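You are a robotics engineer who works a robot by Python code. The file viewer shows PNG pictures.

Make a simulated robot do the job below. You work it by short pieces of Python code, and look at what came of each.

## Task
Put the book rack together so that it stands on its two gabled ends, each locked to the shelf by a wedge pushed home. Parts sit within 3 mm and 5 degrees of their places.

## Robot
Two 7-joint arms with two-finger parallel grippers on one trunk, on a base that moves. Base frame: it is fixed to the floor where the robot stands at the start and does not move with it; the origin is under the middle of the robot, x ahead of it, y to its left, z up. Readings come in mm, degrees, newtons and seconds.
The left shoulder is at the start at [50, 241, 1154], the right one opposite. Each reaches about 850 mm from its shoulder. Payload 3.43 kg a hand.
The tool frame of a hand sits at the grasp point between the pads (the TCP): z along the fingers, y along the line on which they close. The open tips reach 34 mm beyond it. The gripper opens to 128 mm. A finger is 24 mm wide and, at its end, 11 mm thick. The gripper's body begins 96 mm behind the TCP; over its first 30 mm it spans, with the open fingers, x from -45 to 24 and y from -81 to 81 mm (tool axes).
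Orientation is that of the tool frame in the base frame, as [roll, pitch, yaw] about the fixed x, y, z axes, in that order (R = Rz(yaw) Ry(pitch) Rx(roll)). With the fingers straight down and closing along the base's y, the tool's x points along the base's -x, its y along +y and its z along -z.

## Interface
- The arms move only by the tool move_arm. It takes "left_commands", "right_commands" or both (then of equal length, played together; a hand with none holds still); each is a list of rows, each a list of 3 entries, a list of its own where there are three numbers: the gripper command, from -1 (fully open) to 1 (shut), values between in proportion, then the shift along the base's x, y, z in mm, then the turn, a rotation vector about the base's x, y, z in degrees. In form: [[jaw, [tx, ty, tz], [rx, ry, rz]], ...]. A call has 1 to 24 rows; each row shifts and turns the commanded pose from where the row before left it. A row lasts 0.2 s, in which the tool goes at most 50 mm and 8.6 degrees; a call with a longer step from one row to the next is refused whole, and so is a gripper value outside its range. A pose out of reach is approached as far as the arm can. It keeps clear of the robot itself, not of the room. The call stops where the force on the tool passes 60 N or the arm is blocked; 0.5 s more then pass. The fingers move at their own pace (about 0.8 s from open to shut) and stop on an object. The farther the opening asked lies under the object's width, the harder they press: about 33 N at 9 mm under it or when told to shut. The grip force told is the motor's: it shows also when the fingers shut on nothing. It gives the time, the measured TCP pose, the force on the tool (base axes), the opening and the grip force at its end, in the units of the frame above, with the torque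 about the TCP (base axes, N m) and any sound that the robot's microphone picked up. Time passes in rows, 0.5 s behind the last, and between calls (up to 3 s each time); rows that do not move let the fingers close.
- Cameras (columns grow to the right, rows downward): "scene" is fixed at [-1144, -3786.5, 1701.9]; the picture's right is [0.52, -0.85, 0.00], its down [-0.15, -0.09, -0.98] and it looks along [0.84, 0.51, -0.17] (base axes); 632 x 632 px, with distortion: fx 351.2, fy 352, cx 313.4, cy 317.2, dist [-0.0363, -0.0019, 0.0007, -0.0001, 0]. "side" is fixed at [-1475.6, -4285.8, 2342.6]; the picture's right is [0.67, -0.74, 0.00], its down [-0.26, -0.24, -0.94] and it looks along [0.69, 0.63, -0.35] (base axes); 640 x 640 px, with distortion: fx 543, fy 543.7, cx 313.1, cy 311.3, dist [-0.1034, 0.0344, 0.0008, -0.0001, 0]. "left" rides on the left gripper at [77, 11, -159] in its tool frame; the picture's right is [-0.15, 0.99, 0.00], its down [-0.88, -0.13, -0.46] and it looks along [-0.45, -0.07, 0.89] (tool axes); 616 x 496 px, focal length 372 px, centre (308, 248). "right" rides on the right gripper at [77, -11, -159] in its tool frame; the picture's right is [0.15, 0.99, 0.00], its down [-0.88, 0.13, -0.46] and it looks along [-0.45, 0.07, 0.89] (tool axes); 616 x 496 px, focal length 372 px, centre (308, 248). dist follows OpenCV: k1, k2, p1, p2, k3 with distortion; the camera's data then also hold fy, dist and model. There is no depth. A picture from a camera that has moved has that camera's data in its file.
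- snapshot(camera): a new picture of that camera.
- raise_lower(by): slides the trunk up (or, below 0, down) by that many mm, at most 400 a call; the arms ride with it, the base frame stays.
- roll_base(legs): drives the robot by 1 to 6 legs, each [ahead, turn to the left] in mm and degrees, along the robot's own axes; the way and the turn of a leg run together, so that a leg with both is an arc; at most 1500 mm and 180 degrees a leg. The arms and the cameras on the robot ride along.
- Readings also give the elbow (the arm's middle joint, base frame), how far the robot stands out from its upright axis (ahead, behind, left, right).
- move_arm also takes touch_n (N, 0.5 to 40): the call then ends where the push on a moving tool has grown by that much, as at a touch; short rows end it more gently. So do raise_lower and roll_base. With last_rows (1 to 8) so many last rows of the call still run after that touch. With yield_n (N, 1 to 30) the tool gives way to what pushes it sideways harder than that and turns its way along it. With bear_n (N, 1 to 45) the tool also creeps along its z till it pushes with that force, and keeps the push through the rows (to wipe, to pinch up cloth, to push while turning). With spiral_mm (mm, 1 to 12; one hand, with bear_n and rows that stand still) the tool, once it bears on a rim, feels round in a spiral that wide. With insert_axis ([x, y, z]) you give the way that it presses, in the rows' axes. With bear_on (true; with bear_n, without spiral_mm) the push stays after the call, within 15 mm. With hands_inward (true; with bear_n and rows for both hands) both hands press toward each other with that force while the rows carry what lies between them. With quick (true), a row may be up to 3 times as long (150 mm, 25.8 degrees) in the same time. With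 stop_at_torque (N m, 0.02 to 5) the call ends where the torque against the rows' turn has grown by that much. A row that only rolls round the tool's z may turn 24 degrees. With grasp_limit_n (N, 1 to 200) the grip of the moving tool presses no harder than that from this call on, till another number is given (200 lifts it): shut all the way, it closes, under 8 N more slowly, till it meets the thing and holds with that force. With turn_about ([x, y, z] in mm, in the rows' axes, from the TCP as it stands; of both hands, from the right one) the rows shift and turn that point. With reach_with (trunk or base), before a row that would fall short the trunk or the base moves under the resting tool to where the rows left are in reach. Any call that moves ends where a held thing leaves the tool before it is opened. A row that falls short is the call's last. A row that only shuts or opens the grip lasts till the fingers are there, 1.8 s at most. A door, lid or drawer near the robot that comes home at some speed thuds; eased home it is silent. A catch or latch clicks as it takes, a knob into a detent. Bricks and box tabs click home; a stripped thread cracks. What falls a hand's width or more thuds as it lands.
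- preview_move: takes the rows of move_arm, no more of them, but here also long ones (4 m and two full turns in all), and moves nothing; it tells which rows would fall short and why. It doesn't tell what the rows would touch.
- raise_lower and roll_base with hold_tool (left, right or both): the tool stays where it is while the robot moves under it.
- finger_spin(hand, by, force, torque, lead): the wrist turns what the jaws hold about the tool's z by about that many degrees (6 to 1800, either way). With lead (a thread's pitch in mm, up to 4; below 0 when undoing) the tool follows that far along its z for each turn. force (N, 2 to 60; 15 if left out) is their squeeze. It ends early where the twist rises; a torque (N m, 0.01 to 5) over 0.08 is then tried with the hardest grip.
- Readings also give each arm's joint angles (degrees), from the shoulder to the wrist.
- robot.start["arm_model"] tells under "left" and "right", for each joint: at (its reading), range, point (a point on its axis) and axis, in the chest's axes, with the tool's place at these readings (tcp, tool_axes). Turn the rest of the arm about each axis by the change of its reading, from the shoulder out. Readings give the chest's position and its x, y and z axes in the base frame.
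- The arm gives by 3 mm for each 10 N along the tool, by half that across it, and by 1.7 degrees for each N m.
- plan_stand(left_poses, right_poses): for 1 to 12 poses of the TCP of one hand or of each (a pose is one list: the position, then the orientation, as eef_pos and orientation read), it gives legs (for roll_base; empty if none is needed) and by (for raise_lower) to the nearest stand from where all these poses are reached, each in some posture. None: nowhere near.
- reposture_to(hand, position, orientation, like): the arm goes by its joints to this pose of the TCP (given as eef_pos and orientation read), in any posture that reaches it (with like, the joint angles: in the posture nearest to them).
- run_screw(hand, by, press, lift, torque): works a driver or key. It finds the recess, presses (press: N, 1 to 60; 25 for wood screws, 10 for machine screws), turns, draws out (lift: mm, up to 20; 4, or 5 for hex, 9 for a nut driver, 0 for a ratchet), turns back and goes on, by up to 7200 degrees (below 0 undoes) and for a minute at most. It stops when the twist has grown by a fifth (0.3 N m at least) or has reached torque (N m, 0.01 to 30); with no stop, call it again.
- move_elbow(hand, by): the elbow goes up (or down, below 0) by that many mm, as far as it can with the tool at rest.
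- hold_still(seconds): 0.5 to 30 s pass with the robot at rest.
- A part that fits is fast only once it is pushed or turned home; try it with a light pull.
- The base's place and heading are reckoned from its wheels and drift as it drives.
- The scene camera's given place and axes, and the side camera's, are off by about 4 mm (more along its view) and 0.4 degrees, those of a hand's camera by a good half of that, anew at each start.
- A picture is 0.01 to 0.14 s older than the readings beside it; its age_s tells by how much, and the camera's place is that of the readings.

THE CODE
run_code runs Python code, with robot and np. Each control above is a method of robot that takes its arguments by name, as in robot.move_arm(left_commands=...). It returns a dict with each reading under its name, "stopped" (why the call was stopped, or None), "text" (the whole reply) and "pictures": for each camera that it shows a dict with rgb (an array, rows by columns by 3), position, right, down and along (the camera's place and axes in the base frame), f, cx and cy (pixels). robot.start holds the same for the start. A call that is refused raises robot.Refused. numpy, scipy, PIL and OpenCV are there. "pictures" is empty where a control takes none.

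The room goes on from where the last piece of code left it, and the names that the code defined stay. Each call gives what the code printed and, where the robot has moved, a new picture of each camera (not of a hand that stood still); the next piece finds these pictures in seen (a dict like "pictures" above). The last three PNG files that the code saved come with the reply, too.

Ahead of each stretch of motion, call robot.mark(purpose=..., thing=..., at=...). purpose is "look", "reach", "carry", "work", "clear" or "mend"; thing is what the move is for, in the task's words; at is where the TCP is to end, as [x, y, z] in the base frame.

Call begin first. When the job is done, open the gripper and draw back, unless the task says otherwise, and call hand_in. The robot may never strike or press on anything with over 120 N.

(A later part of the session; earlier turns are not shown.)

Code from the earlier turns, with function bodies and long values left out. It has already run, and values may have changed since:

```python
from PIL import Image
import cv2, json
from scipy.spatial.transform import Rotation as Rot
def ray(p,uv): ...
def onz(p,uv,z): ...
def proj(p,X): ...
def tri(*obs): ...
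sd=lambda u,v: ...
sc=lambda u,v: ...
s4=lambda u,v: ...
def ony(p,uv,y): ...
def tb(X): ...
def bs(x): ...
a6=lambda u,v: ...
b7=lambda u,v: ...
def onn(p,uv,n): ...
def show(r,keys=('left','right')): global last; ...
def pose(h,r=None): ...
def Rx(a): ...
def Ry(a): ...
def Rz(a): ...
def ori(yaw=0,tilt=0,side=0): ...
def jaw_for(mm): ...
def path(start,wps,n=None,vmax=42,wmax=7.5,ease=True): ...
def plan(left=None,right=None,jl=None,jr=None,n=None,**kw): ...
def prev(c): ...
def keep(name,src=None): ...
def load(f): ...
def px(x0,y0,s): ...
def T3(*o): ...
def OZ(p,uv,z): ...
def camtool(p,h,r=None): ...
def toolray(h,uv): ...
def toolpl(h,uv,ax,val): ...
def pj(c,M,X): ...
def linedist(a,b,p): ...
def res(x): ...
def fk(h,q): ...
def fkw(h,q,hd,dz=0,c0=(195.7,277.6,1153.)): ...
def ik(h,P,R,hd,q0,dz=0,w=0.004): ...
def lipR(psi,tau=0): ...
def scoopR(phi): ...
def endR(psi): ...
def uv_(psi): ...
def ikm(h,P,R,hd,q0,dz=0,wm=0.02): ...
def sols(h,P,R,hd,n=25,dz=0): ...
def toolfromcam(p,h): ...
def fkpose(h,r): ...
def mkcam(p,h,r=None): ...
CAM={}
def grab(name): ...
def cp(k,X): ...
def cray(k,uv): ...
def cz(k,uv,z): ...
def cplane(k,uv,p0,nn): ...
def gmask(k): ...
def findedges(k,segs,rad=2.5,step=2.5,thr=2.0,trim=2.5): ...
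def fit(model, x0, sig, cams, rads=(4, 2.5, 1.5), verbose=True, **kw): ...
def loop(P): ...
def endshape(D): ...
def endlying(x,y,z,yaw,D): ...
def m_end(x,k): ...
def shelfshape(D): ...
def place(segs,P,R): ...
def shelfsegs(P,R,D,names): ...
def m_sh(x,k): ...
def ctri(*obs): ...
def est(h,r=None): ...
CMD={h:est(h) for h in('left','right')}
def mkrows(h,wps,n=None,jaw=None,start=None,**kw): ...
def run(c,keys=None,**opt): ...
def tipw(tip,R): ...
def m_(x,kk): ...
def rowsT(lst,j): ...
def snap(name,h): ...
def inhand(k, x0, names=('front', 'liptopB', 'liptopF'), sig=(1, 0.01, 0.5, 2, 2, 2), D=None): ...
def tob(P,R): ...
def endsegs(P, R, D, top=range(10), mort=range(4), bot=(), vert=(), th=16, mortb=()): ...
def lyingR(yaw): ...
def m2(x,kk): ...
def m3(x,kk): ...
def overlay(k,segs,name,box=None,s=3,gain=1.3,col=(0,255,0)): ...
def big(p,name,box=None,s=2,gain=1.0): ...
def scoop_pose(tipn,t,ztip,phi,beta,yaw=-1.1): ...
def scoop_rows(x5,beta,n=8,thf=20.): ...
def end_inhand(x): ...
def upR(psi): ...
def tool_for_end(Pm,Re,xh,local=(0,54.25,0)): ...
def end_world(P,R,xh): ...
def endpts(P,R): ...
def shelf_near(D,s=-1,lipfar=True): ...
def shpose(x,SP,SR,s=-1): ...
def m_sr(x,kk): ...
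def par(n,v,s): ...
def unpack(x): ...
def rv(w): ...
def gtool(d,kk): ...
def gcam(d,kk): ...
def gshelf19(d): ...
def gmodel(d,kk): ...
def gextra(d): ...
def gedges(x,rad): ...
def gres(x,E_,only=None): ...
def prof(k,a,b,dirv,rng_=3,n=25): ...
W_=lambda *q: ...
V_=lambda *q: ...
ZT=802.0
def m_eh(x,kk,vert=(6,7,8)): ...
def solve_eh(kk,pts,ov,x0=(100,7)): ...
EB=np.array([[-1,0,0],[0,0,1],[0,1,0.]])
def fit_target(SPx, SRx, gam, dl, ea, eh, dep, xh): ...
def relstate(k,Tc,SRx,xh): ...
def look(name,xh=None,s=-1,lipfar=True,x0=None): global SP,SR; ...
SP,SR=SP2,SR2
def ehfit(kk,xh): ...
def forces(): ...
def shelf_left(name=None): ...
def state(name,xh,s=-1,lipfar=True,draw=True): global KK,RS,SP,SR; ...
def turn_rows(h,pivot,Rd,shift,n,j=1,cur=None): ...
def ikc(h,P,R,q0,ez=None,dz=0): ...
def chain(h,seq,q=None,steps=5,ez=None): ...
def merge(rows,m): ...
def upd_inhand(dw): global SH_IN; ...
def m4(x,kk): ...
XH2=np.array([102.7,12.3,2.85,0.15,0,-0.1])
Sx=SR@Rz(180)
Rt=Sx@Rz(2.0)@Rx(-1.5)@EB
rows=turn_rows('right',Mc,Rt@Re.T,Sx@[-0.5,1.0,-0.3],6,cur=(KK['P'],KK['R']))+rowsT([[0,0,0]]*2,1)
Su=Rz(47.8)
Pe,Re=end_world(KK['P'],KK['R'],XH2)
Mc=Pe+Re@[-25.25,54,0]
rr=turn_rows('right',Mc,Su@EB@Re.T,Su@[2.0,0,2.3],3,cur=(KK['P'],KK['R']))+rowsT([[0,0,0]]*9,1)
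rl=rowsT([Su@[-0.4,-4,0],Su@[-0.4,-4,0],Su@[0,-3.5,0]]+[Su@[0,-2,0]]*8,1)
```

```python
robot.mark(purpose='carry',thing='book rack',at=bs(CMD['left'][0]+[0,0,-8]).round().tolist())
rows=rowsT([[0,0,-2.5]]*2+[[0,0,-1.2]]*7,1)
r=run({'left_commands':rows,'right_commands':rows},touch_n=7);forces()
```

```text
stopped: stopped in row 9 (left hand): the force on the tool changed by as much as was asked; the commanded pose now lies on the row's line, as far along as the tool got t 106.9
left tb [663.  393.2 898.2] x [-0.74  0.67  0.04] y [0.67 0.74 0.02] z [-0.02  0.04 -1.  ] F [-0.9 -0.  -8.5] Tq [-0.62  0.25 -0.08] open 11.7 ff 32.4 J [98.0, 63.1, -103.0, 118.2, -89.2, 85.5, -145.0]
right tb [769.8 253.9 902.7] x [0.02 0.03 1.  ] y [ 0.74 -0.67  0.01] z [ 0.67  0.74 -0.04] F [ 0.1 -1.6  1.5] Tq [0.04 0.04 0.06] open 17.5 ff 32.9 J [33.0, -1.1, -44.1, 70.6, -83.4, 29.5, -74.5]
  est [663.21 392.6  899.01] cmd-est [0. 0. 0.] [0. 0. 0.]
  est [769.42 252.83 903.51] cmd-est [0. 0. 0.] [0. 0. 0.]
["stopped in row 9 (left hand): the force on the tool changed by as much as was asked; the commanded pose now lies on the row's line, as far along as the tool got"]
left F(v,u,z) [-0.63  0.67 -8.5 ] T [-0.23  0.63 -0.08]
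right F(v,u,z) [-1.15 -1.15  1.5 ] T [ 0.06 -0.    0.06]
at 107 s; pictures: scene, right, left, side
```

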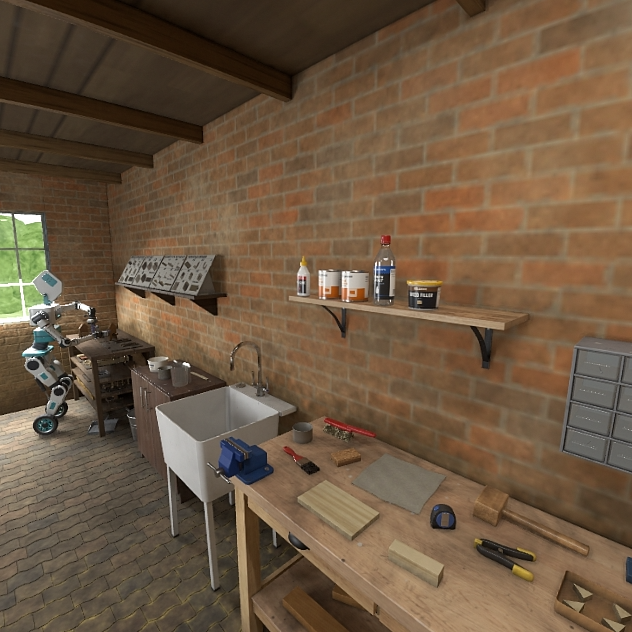

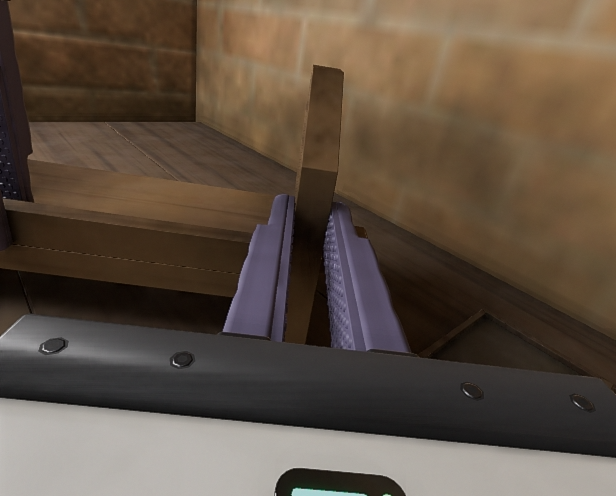

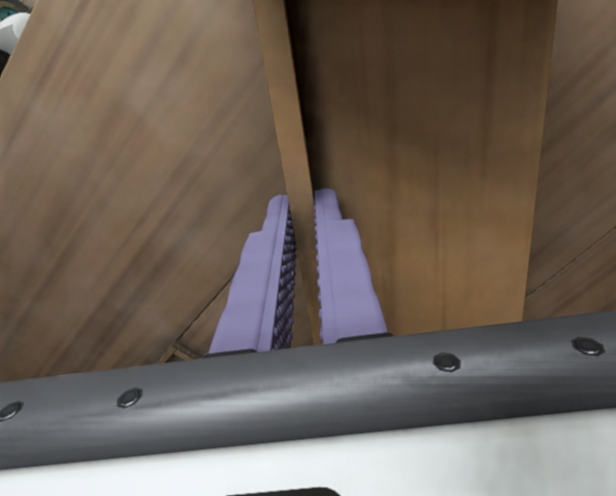

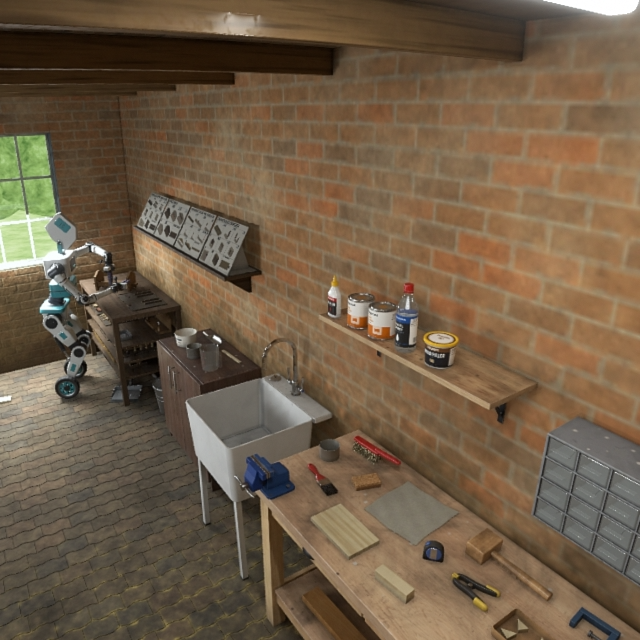

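```python
r=run({'left_commands':rowsT([[0,0,-1.5]]*2+[[0,0,0]],1)},keys=('left',));forces()
u,v=uv_(48)
Pr,Rr=est('right');Pl,Rl=est('left');CMD['right']=(Pr,Rr);CMD['left']=(Pl,Rl)
def pickR(az): return Rz(az+90)@lipR(0)   # tool down, tool x toward azimuth az
print(pickR(90)[:,0])
wr1=(Pr-36*v+[0,0,4],Rr);wr3=(np.array([729,120,905.]),pickR(90))
wr2=(np.array([720,160,935.]),rv(0.4*Rot.from_matrix(wr3[1]@Rr.T).as_rotvec(degrees=True))@Rr)
c=plan(right=[wr1,wr2,wr3],jr=jaw_for(42));prev(c)
chain('right',[('a',*wr1),('b',*wr2),('c',*wr3),('d',[731,122,840],wr3[1])],ez=-70)
prev(plan(right=[wr1,wr2,wr3,([731,122,840],wr3[1])],jr=jaw_for(42)))
```

```text
stopped: None t 107.6
left tb [662.9 393.2 898. ] x [-0.74  0.67  0.04] y [0.67 0.74 0.02] z [-0.02  0.04 -1.  ] F [-3.1  0.5  2.5] Tq [-0.02  0.39 -0.23] open 11.7 ff 33.0 J [97.8, 63.1, -103.0, 118.2, -89.3, 85.4, -145.1]
  est [663.01 393.14 897.31] cmd-est [ 0.21 -0.54 -1.29] [ 0.   -0.02  0.05]
left F(v,u,z) [-1.71  2.63  2.5 ] T [ 0.27  0.27 -0.23]
right F(v,u,z) [ 2.79 -1.06 -0.2 ] T [ 0.01 -0.25 -0.07]
[0. 1. 0.]
every row is in reach
a        err  0.0 [745. 226. 906.] [ 46.  16. -70.  79. -40.  12. -94.] elb [ 334. -109.  946.]
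b        err  0.0 [720. 160. 935.] [ 67.  22. -70.  86. -89.  49. -40.] elb [ 367. -160. 1041.]
c        err  0.0 [729. 120. 905.] [  81.  -11.  -70.   42. -112.   97.  -62.] elb [ 457.   -4. 1110.]
d        err  0.0 [731 122 840] [  74.  -13.  -70.   37. -118.   91.  -65.] elb [ 452.    9. 1078.]
every row is in reach
at 108 s; pictures: scene, right, side
```

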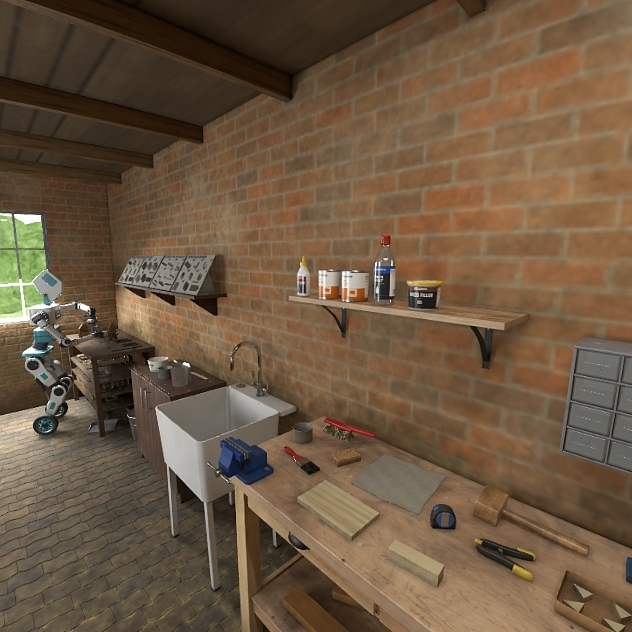

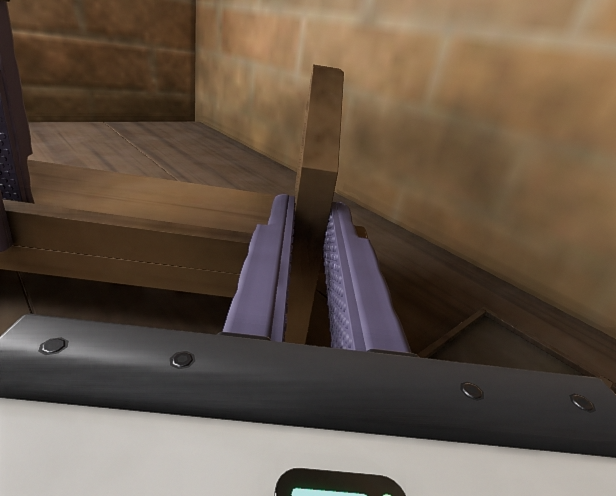

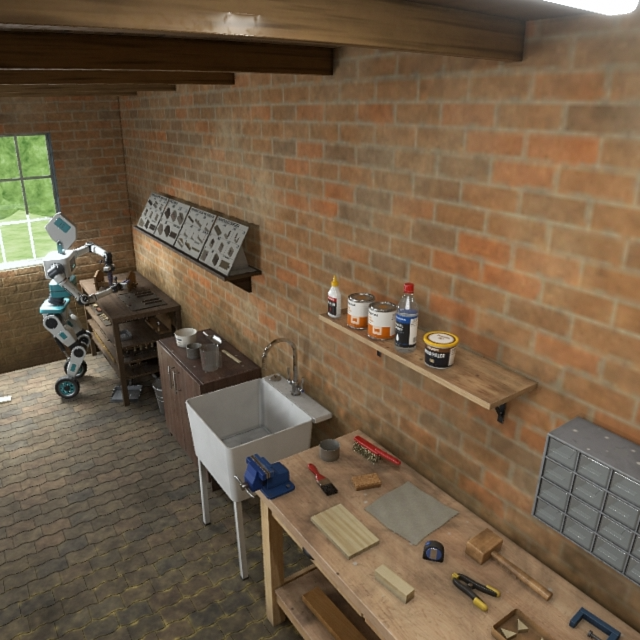

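```python
kl=snap('p39','left');kr=snap('p39','right')
big(kl,'a.png',None,2,1.2);big(kr,'b.png',None,2,1.2)
s=robot.snapshot(camera='scene')['pictures']['scene']
s2=robot.snapshot(camera='side')['pictures']['side']
Image.fromarray(s2['rgb']).save('c.png')
print(last['text'])
```

```text
t: 107.6
left_eef_pos: [736.8, 226.3, 898.0]
left_orientation: [179.0, -2.2, 124.4]
left_force: [-2.9, 1.2, 2.5]
left_wrist_torque: [0.07, 0.38, -0.23]
left_opening: 11.7
left_finger_force: 33.0
left_joint angles: [97.8, 63.1, -103.0, 118.2, -89.3, 85.4, -145.1]
left_elbow: [720.0, 512.9, 1167.6]
right_eef_pos: [807.7, 65.7, 902.7]
right_orientation: [172.4, -87.6, 41.6]
right_force: [2.9, 0.7, -0.2]
right_wrist_torque: [0.15, -0.2, -0.07]
right_opening: 17.5
right_finger_force: 33.3
right_joint angles: [33.0, -1.0, -44.3, 70.7, -83.7, 29.2, -74.0]
right_elbow: [310.0, -89.9, 899.3]
left joints allow a turn about the tool's z of: [20.0, -310.0]
trunk travel left (down, up): [-324.0, 78.0]
robot x, y, heading: [254.6, 225.2, -36.1]
stands out: [570.0, 280.0, 574.0, 301.0]
chest position: [255.8, 223.8, 1151.8]
chest axes: [[0.8095, -0.5871, 0.0002], [0.5871, 0.8095, -0.0001], [-0.0001, 0.0001, 1.0]]
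stops so far: 1
at 108 s; pictures: a.png, b.png, c.png
```

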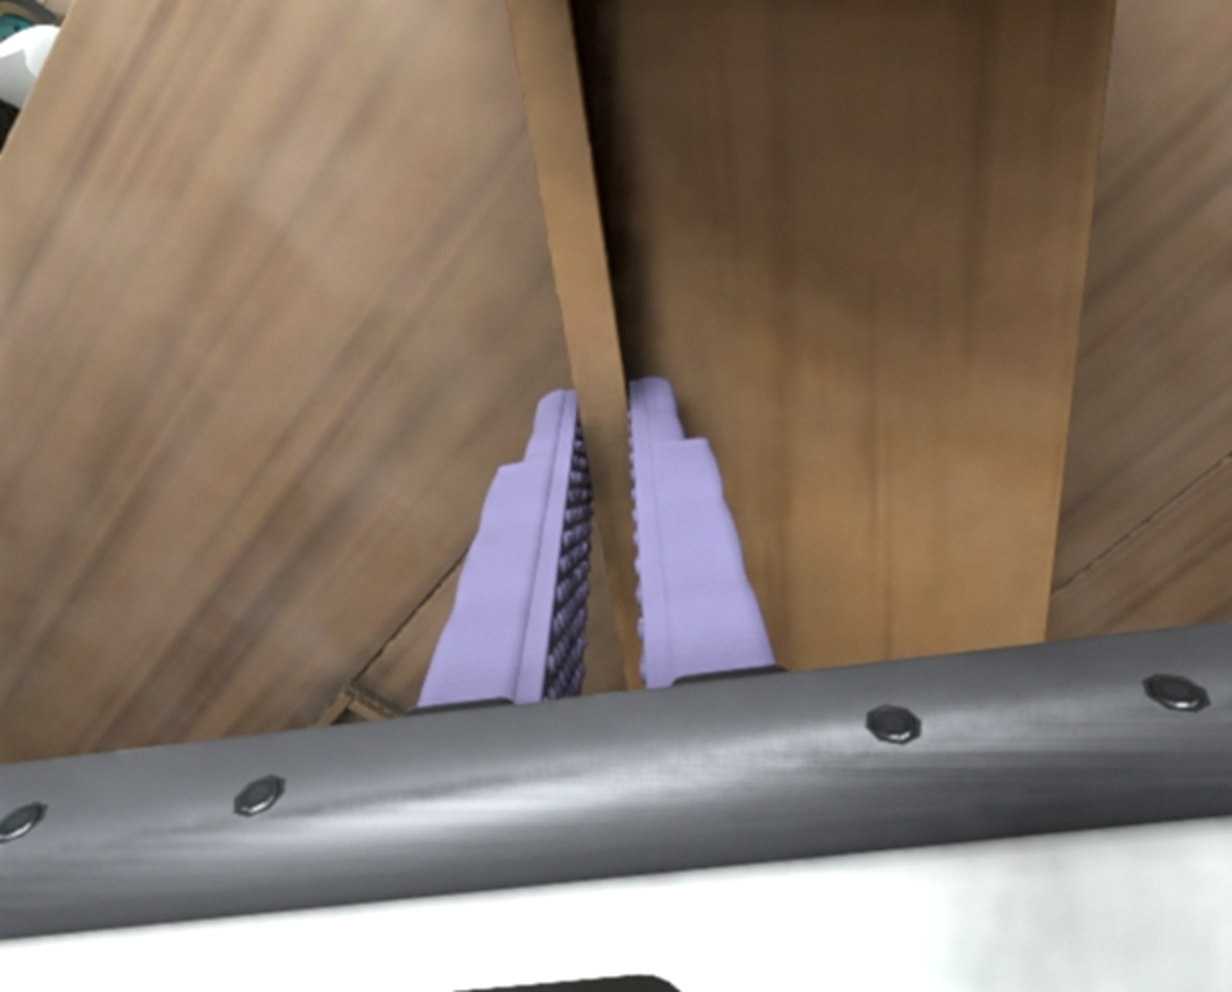

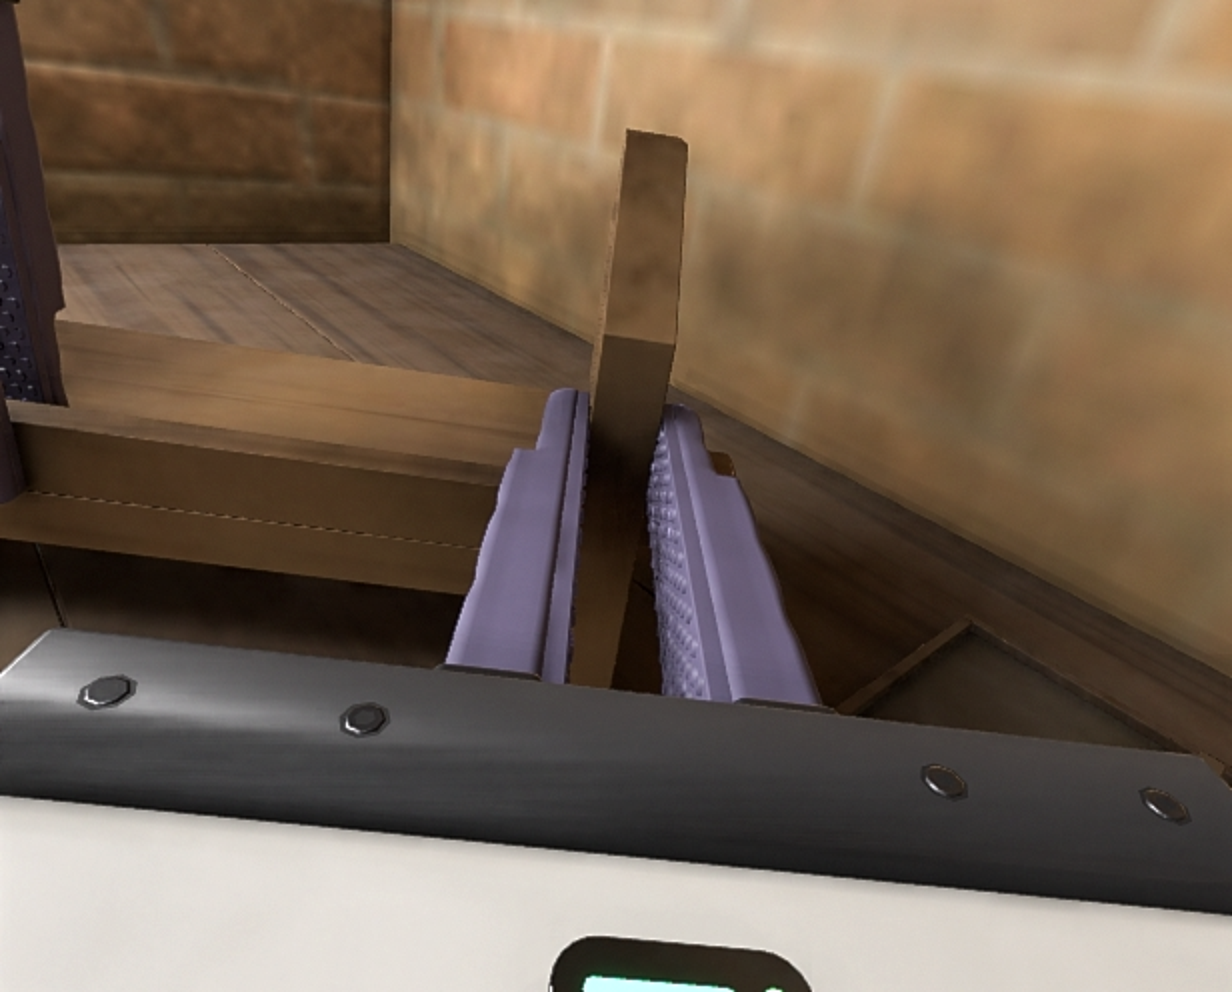

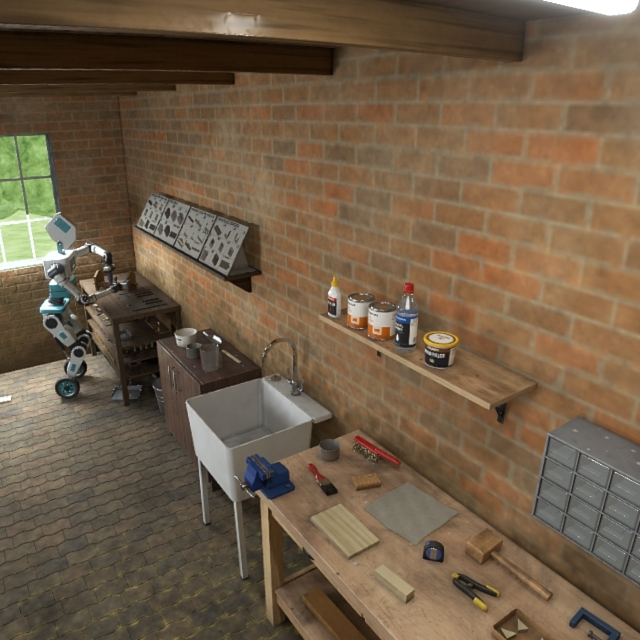

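```python
u,v=uv_(48)
PL,RL=CMD['left']
wl=[(PL+[0,0,45],RL),(np.array([650,385,1030.]),lipR(-132))]
c=plan(left=wl,right=[wr1,wr2,wr3],jl=jaw_for(40),jr=jaw_for(42))
n=len(c['left_commands']);print(n)
# left needs fewer rows: let it rise in the first 9
L=mkrows('left',wl,9,jaw_for(40));L+=[[jaw_for(40),[0,0,0],[0,0,0]]]*(n-9)
z0=lambda j:[[j,[0,0,0],[0,0,0]]]
c={'left_commands':z0(jaw_for(40))*3+L,'right_commands':z0(jaw_for(42))*3+c['right_commands']}
print(len(c['left_commands']))
prev({k:v_[:24] for k,v_ in c.items()})
chain('right',[('1',)+tuple(wr1),('2',)+tuple(wr2),('3',)+tuple(wr3)])
chain('left',[('1',)+wl[0],('2',)+wl[1]])
```

```text
16
19
every row is in reach
1        err  0.0 [745. 226. 906.] [  65.   17.  -98.   80.   60.   17. -173.] elb [ 376. -135. 1020.]
2        err  0.0 [720. 160. 935.] [ 86.  24. -98.  86. -65.  31. -46.] elb [ 380. -174. 1129.]
3        err  0.0 [729. 120. 905.] [ 92. -10. -98.  42. -82.  86. -60.] elb [ 459.  -11. 1160.]
1        err  0.0 [663. 393. 942.] [ 101.   63.  -98.  118.  -84.   92. -145.] elb [ 578.  671. 1180.]
2        err  0.0 [ 650.  385. 1030.] [ 116.   62.  -98.  117.  -72.   98. -144.] elb [ 570.  671. 1221.]
at 108 s; pictures: scene, side
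```

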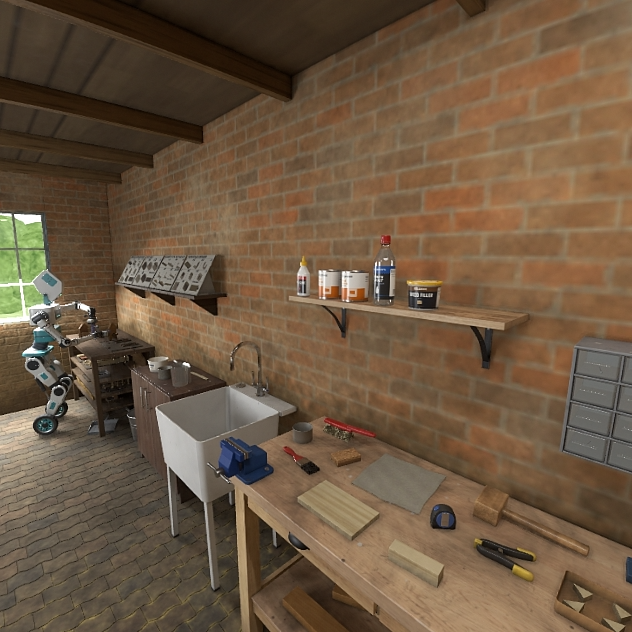

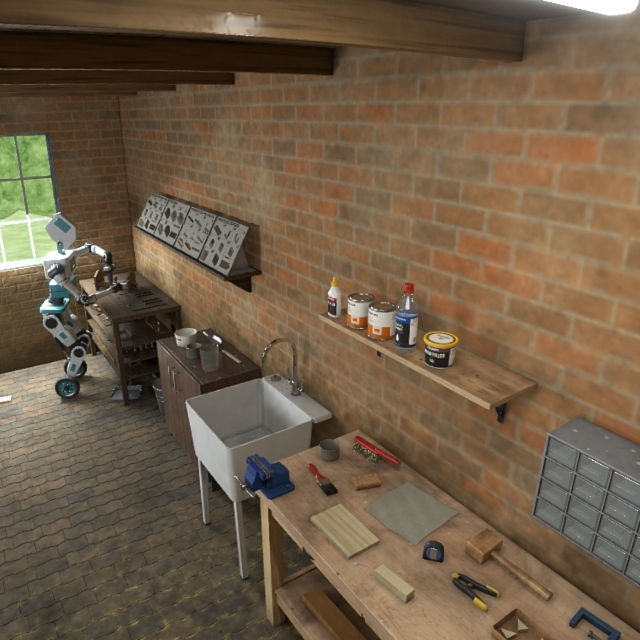

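```python
robot.mark(purpose='clear',thing='book rack',at=bs(wl[1][0]).round().tolist())
r=run({k:v_[:7] for k,v_ in c.items()}) if False else None
r=run(c)
kl=snap('p40','left');kr=snap('p40','right')
big(kl,'a.png',None,2,1.2);big(kr,'b.png',None,2,1.4)
```

```text
stopped: None t 113.3
left tb [ 651.9  382.1 1025.2] x [-0.75  0.66 -0.  ] y [ 0.66  0.75 -0.01] z [-0.   -0.01 -1.  ] F [-0.3 -0.6  0.7] Tq [-0.01  0.05  0.  ] open 39.8 ff 0.0 J [109.7, 62.7, -91.8, 117.8, -74.3, 99.2, -142.9]
right tb [729.  120.9 903.9] x [-0.    1.   -0.01] y [ 1. -0. -0.] z [-0.   -0.01 -1.  ] F [-0.6 -0.2  1. ] Tq [0.01 0.02 0.03] open 41.5 ff 0.1 J [84.1, -11.4, -78.6, 40.5, -103.6, 94.1, -61.4]
  est [ 651.61  382.8  1024.65] cmd-est [-1.61  2.2   5.35] [ 0.43 -0.14 -0.42]
  est [729.   120.62 903.56] cmd-est [ 0.01 -0.62  1.43] [ 0.47 -0.23  0.04]
at 113 s; pictures: scene, right, left, side, a.png, b.png
```

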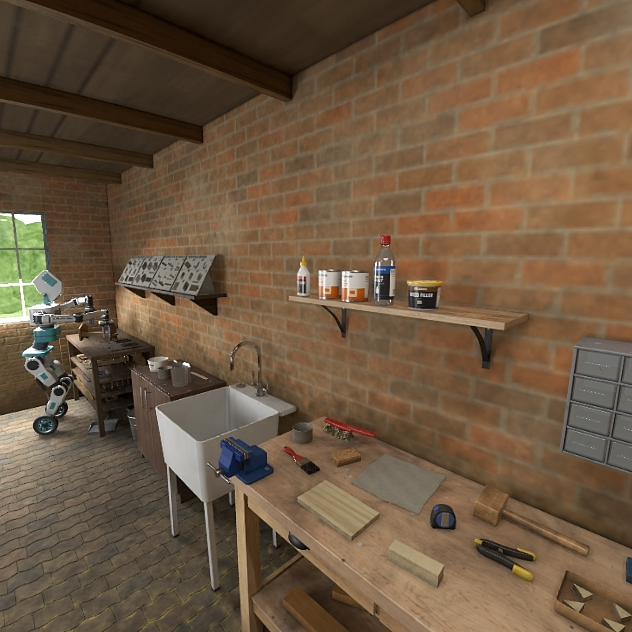

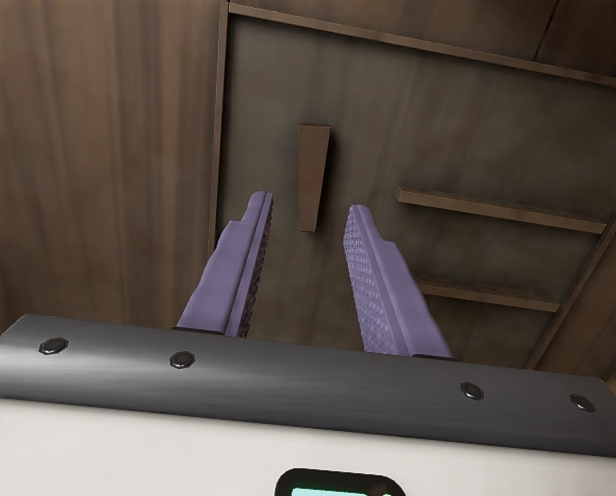

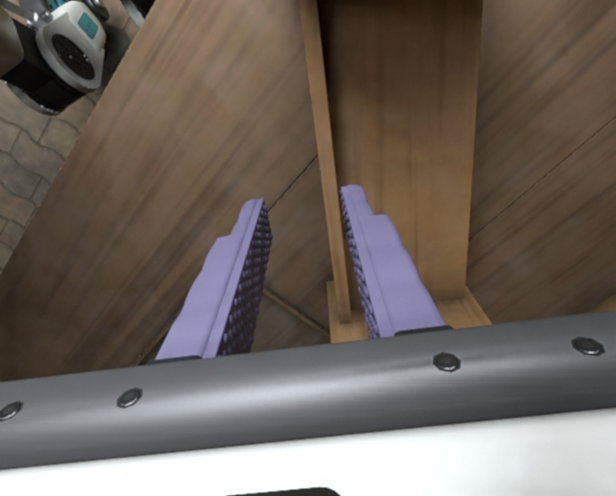

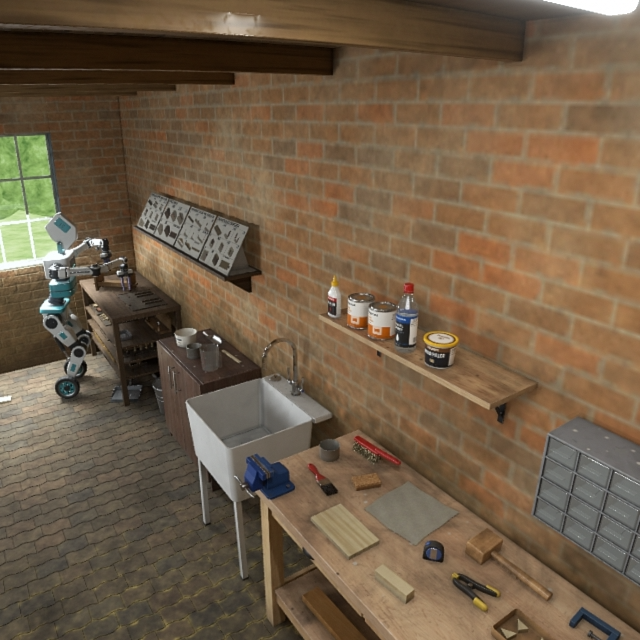

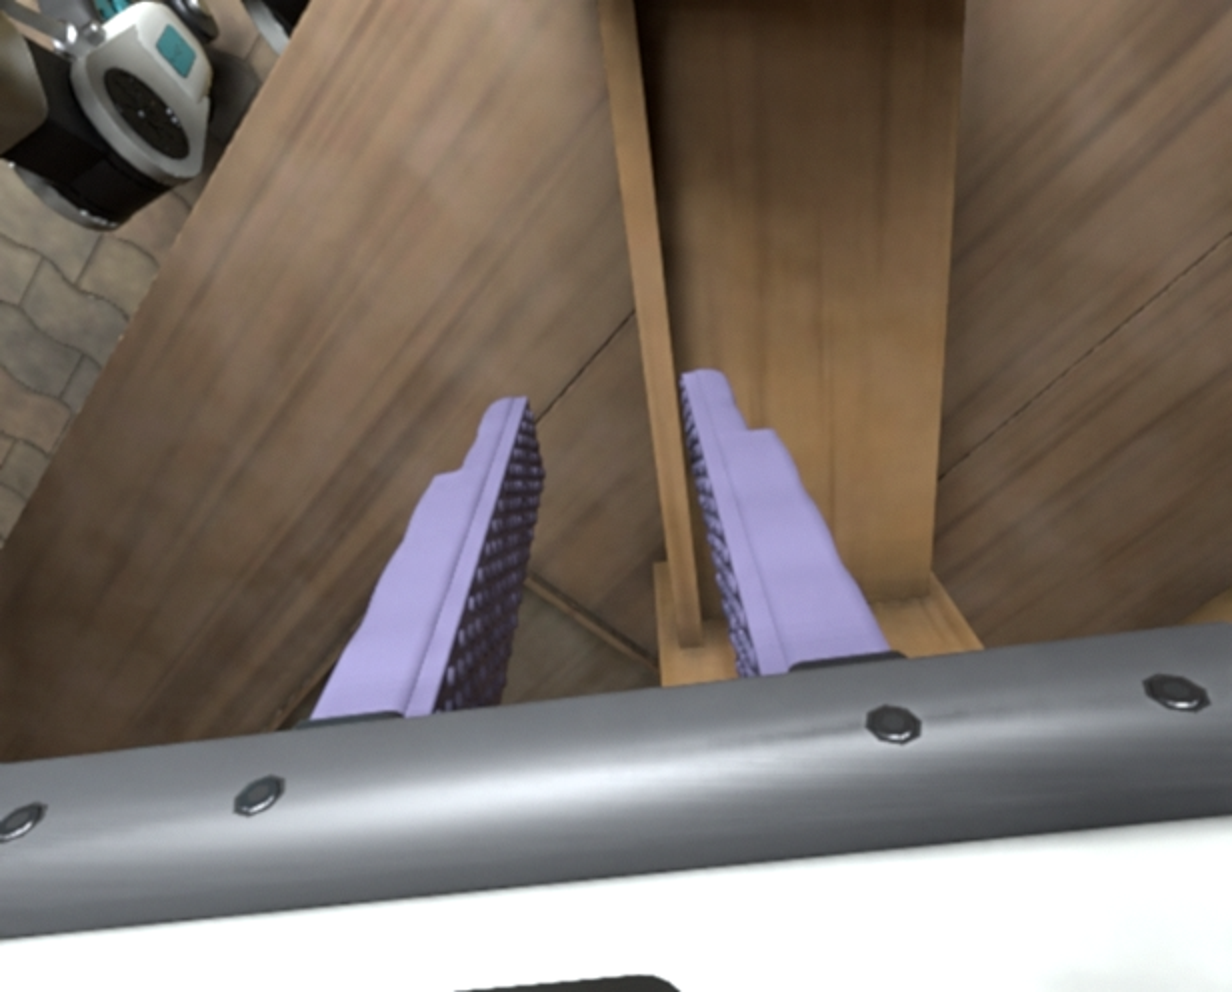

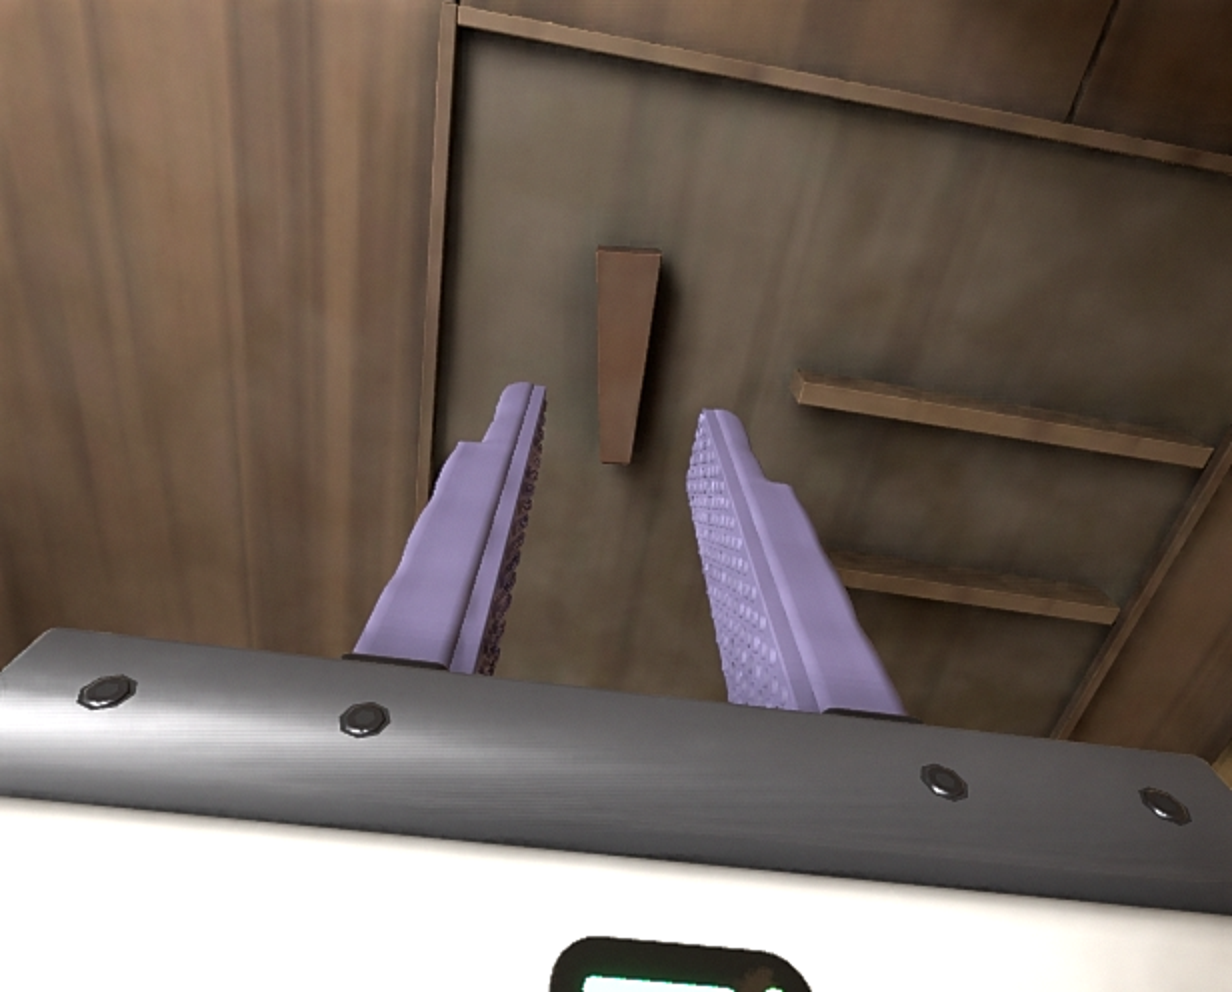

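```python
print(last['text'])
big(kr,'a.png',(280,110,350,245),9,2.0)
```

```text
t: 113.3
left_eef_pos: [723.5, 218.1, 1025.2]
left_orientation: [-179.6, 0.2, 124.8]
left_force: [-0.4, -0.5, 0.7]
left_wrist_torque: [0.0, 0.05, 0.0]
left_opening: 39.8
left_finger_force: 0.0
left_joint angles: [109.7, 62.7, -91.8, 117.8, -74.3, 99.2, -142.9]
left_elbow: [718.2, 517.5, 1205.5]
right_eef_pos: [737.0, -53.9, 903.9]
right_orientation: [-179.8, 0.5, 76.4]
right_force: [-0.6, -0.1, 1.0]
right_wrist_torque: [0.02, 0.02, 0.03]
right_opening: 41.5
right_finger_force: 0.1
right_joint angles: [84.1, -11.4, -78.6, 40.5, -103.6, 94.1, -61.4]
right_elbow: [444.4, -109.9, 1125.4]
left joints allow a turn about the tool's z of: [30.0, -320.0]
right joints allow a turn about the tool's z of: [240.0, -110.0]
trunk travel left (down, up): [-324.0, 77.0]
robot x, y, heading: [254.6, 225.2, -36.1]
stands out: [622.0, 280.0, 570.0, 301.0]
chest position: [256.0, 223.7, 1151.6]
chest axes: [[0.8094, -0.5872, 0.0], [0.5872, 0.8094, -0.0001], [0.0001, 0.0001, 1.0]]
stops so far: 1
at 113 s; pictures: a.png
```

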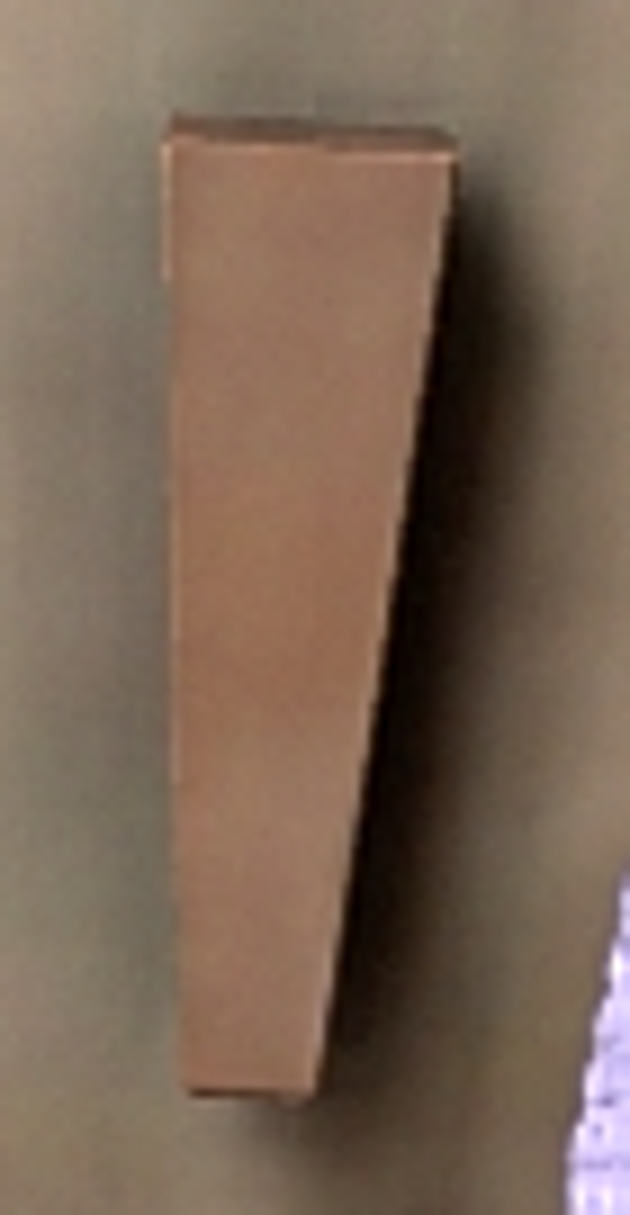

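```python
f_=px(280,110,9)
cs=np.array([cz(kr,f_(*p),818.5) for p in [(165,140),(459,153),(316,1094),(183,1091)]]);print(cs.round(2))
for i in range(4):
    d=cs[(i+1)%4]-cs[i];print(np.linalg.norm(d).round(2),np.degrees(np.arctan2(d[1],d[0])).round(1))
def wtop(x,k=None):
    c_=x[:8].reshape(4,2);P=np.c_[c_,np.full(4,818.5)];return [(P[i],P[(i+1)%4]) for i in range(4)]
# rectified view
def rect(k,n0,n1,t0,t1,z,s=10,gain=1.8):
    N,T=np.meshgrid(np.arange(n0,n1,1/s),np.arange(t1,t0,-1/s))
    q=cp(k,np.c_[N.ravel(),T.ravel(),np.full(N.size,z)]).reshape(*N.shape,2)-0.5
    return cv2.remap(np.clip(k['rgb']*gain,0,255).astype('uint8'),q[...,0].astype('f'),q[...,1].astype('f'),cv2.INTER_CUBIC)
Image.fromarray(rect(kr,700,760,75,175,818.5,10)).save('a.png')
```

```text
[[715.43 160.93 818.5 ]
 [736.06 163.1  818.5 ]
 [737.38  89.59 818.5 ]
 [726.76  88.27 818.5 ]]
20.75 6.0
73.52 -89.0
10.7 -172.9
73.54 98.9
at 113 s; pictures: a.png
```

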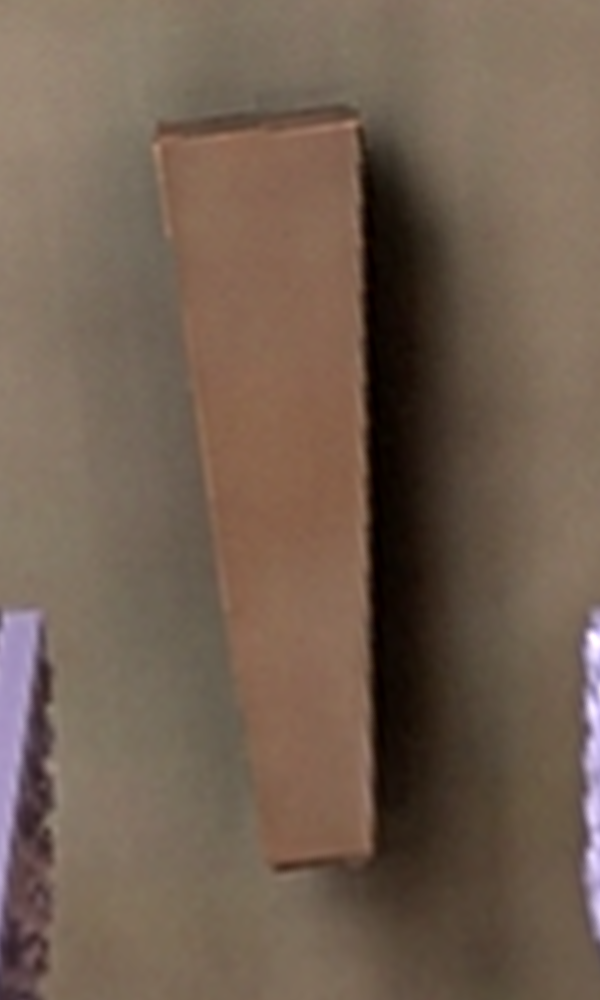

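```python
k=kr
cs0=cs.copy()
for it in range(2):
    segs=[(cs0[i],cs0[(i+1)%4]) for i in range(4)]
    E=findedges(k,segs,rad=1.0,step=1.0,trim=2.5,thr=1.0)
    lines=[]
    for i in range(4):
        pts=np.array([cz(k,e[1],818.5)[:2] for e in E if e[0]==i])
        m=pts.mean(0);d=np.linalg.svd(pts-m)[2][0];res=(pts-m)@[-d[1],d[0]]
        lines.append((m,d));print(i,len(pts),m.round(2),(np.degrees(np.arctan2(d[1],d[0]))%180).round(2),res.std().round(3))
    for i in range(4):
        (m1,d1),(m2,d2)=lines[i-1],lines[i];s_=np.linalg.solve(np.c_[d1,-d2],m2-m1);cs0[i,:2]=m1+s_[0]*d1
    print(cs0.round(2))
# far lower edge of the head face
segs=[(cs0[0]-[0,0,11.5],cs0[1]-[0,0,11.5])]
E=findedges(k,segs,rad=0.8,step=1.0,trim=2.5,thr=1.0)
pts=np.array([cz(k,e[1],807)[:2] for e in E]);m=pts.mean(0);d=np.linalg.svd(pts-m)[2][0];print(len(pts),m,(np.degrees(np.arctan2(d[1],d[0]))%180).round(2))
big(kr,'a.png',(292,116,338,136),24,2.0)
big(kr,'b.png',(292,218,338,238),24,2.0)
print(list(CAM.keys()))
```

```text
0 32 [725.74 162.04] 5.0 0.123
1 105 [736.64 128.01] 91.16 0.063
2 14 [732.06  89.02] 14.22 0.266
3 105 [720.66 126.24] 98.57 0.208
[[715.4  161.14 818.5 ]
 [735.93 162.93 818.5 ]
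 [737.4   90.37 818.5 ]
 [726.48  87.61 818.5 ]]
0 32 [725.66 162.03] 4.96 0.122
1 104 [736.63 128.28] 91.16 0.059
2 15 [731.95  88.99] 14.11 0.273
3 106 [720.69 126.07] 98.56 0.205
[[715.41 161.14 818.5 ]
 [735.93 162.92 818.5 ]
 [737.4   90.36 818.5 ]
 [726.49  87.61 818.5 ]]
31 [725.66 162.04] 5.6
['p1l', 'p1r', 'p2l', 'p2r', 'p3l', 'p3r', 'p4l', 'p4r', 'p5l', 'p5r', 'p6l', 'p6r', 'p7l', 'p8l', 'p8r', 'p9l', 'p9r', 'p10r', 'p11r', 'p12r', 'p13r', 'p14r', 'p15r', 'p16r', 'p17r', 'p18r', 'p19l', 'p19r', 'p20r', 'p21r', 'p22r', 'p22l', 'p23l', 'p23r', 'p24l', 'p24r', 'p25l', 'p25r', 'p26l', 'p26r', 'p27r', 'p27l', 'p28l', 'p28r', 'p29r', 'p29l', 'p30r', 'p31r', 'p32r', 'p32l', 'p33l', 'p33r', 'p34l', 'p34r', 'p35l', 'p35r', 'p36l', 'p36r', 'p37l', 'p37r', 'p38l', 'p38r', 'p39l', 'p39r', 'p40l', 'p40r']
at 113 s; pictures: a.png, b.png
```

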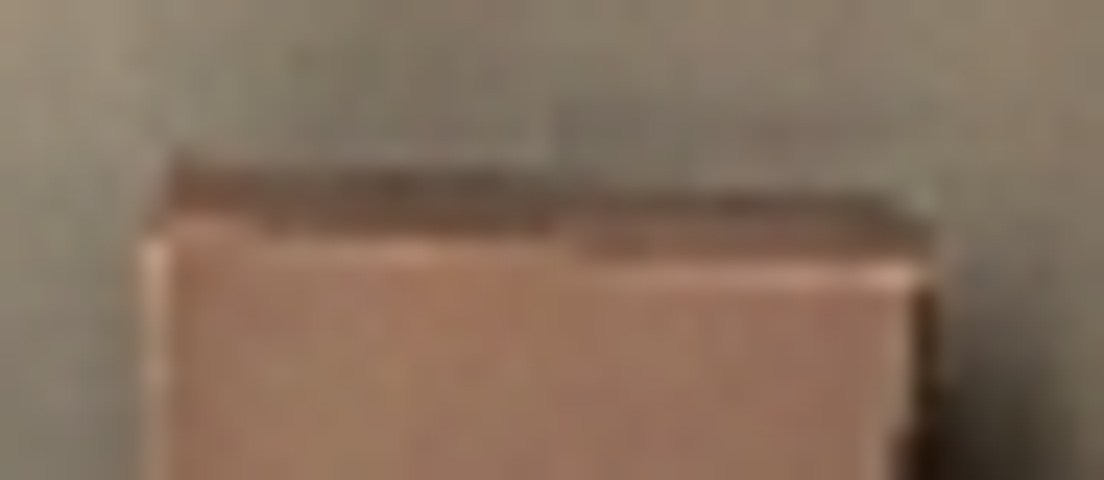

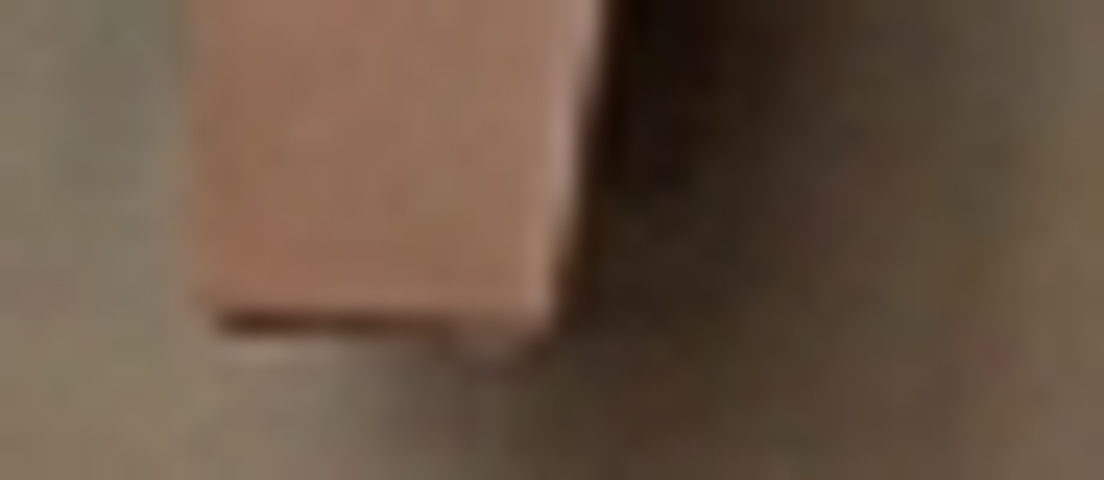

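```python
hd=np.array([725.7,162.0]);ax=np.array([np.cos(np.radians(94.9)),np.sin(np.radians(94.9))])
g=hd-42*ax
Pg=np.array([g[0],g[1],841.8]);Rg=pickR(94.9)
CMD['right']=est('right')
robot.mark(purpose='reach',thing='first wedge',at=bs(Pg).round().tolist())
c=plan(right=[(Pg+[0,0,18],Rg),(Pg,Rg)],jr=jaw_for(38),vmax=18)
c['right_commands']+=z0(jaw_for(38))
r=run(c)
kr=snap('p41','right');big(kr,'a.png',(180,80,460,360),4,1.6)
```

```text
stopped: None t 114.8
right tb [729.2 119.5 841. ] x [-0.09  1.   -0.  ] y [1.   0.09 0.  ] z [ 0. -0. -1.] F [-0.  -0.3  0.2] Tq [ 0.02  0.   -0.02] open 37.5 ff 0.0 J [78.6, -12.1, -81.8, 37.7, -105.4, 87.7, -68.2]
  est [729.47 119.32 841.16] cmd-est [-0.19  0.84  0.64] [ 0.19 -0.   -0.29]
at 115 s; pictures: scene, right, side, a.png
```

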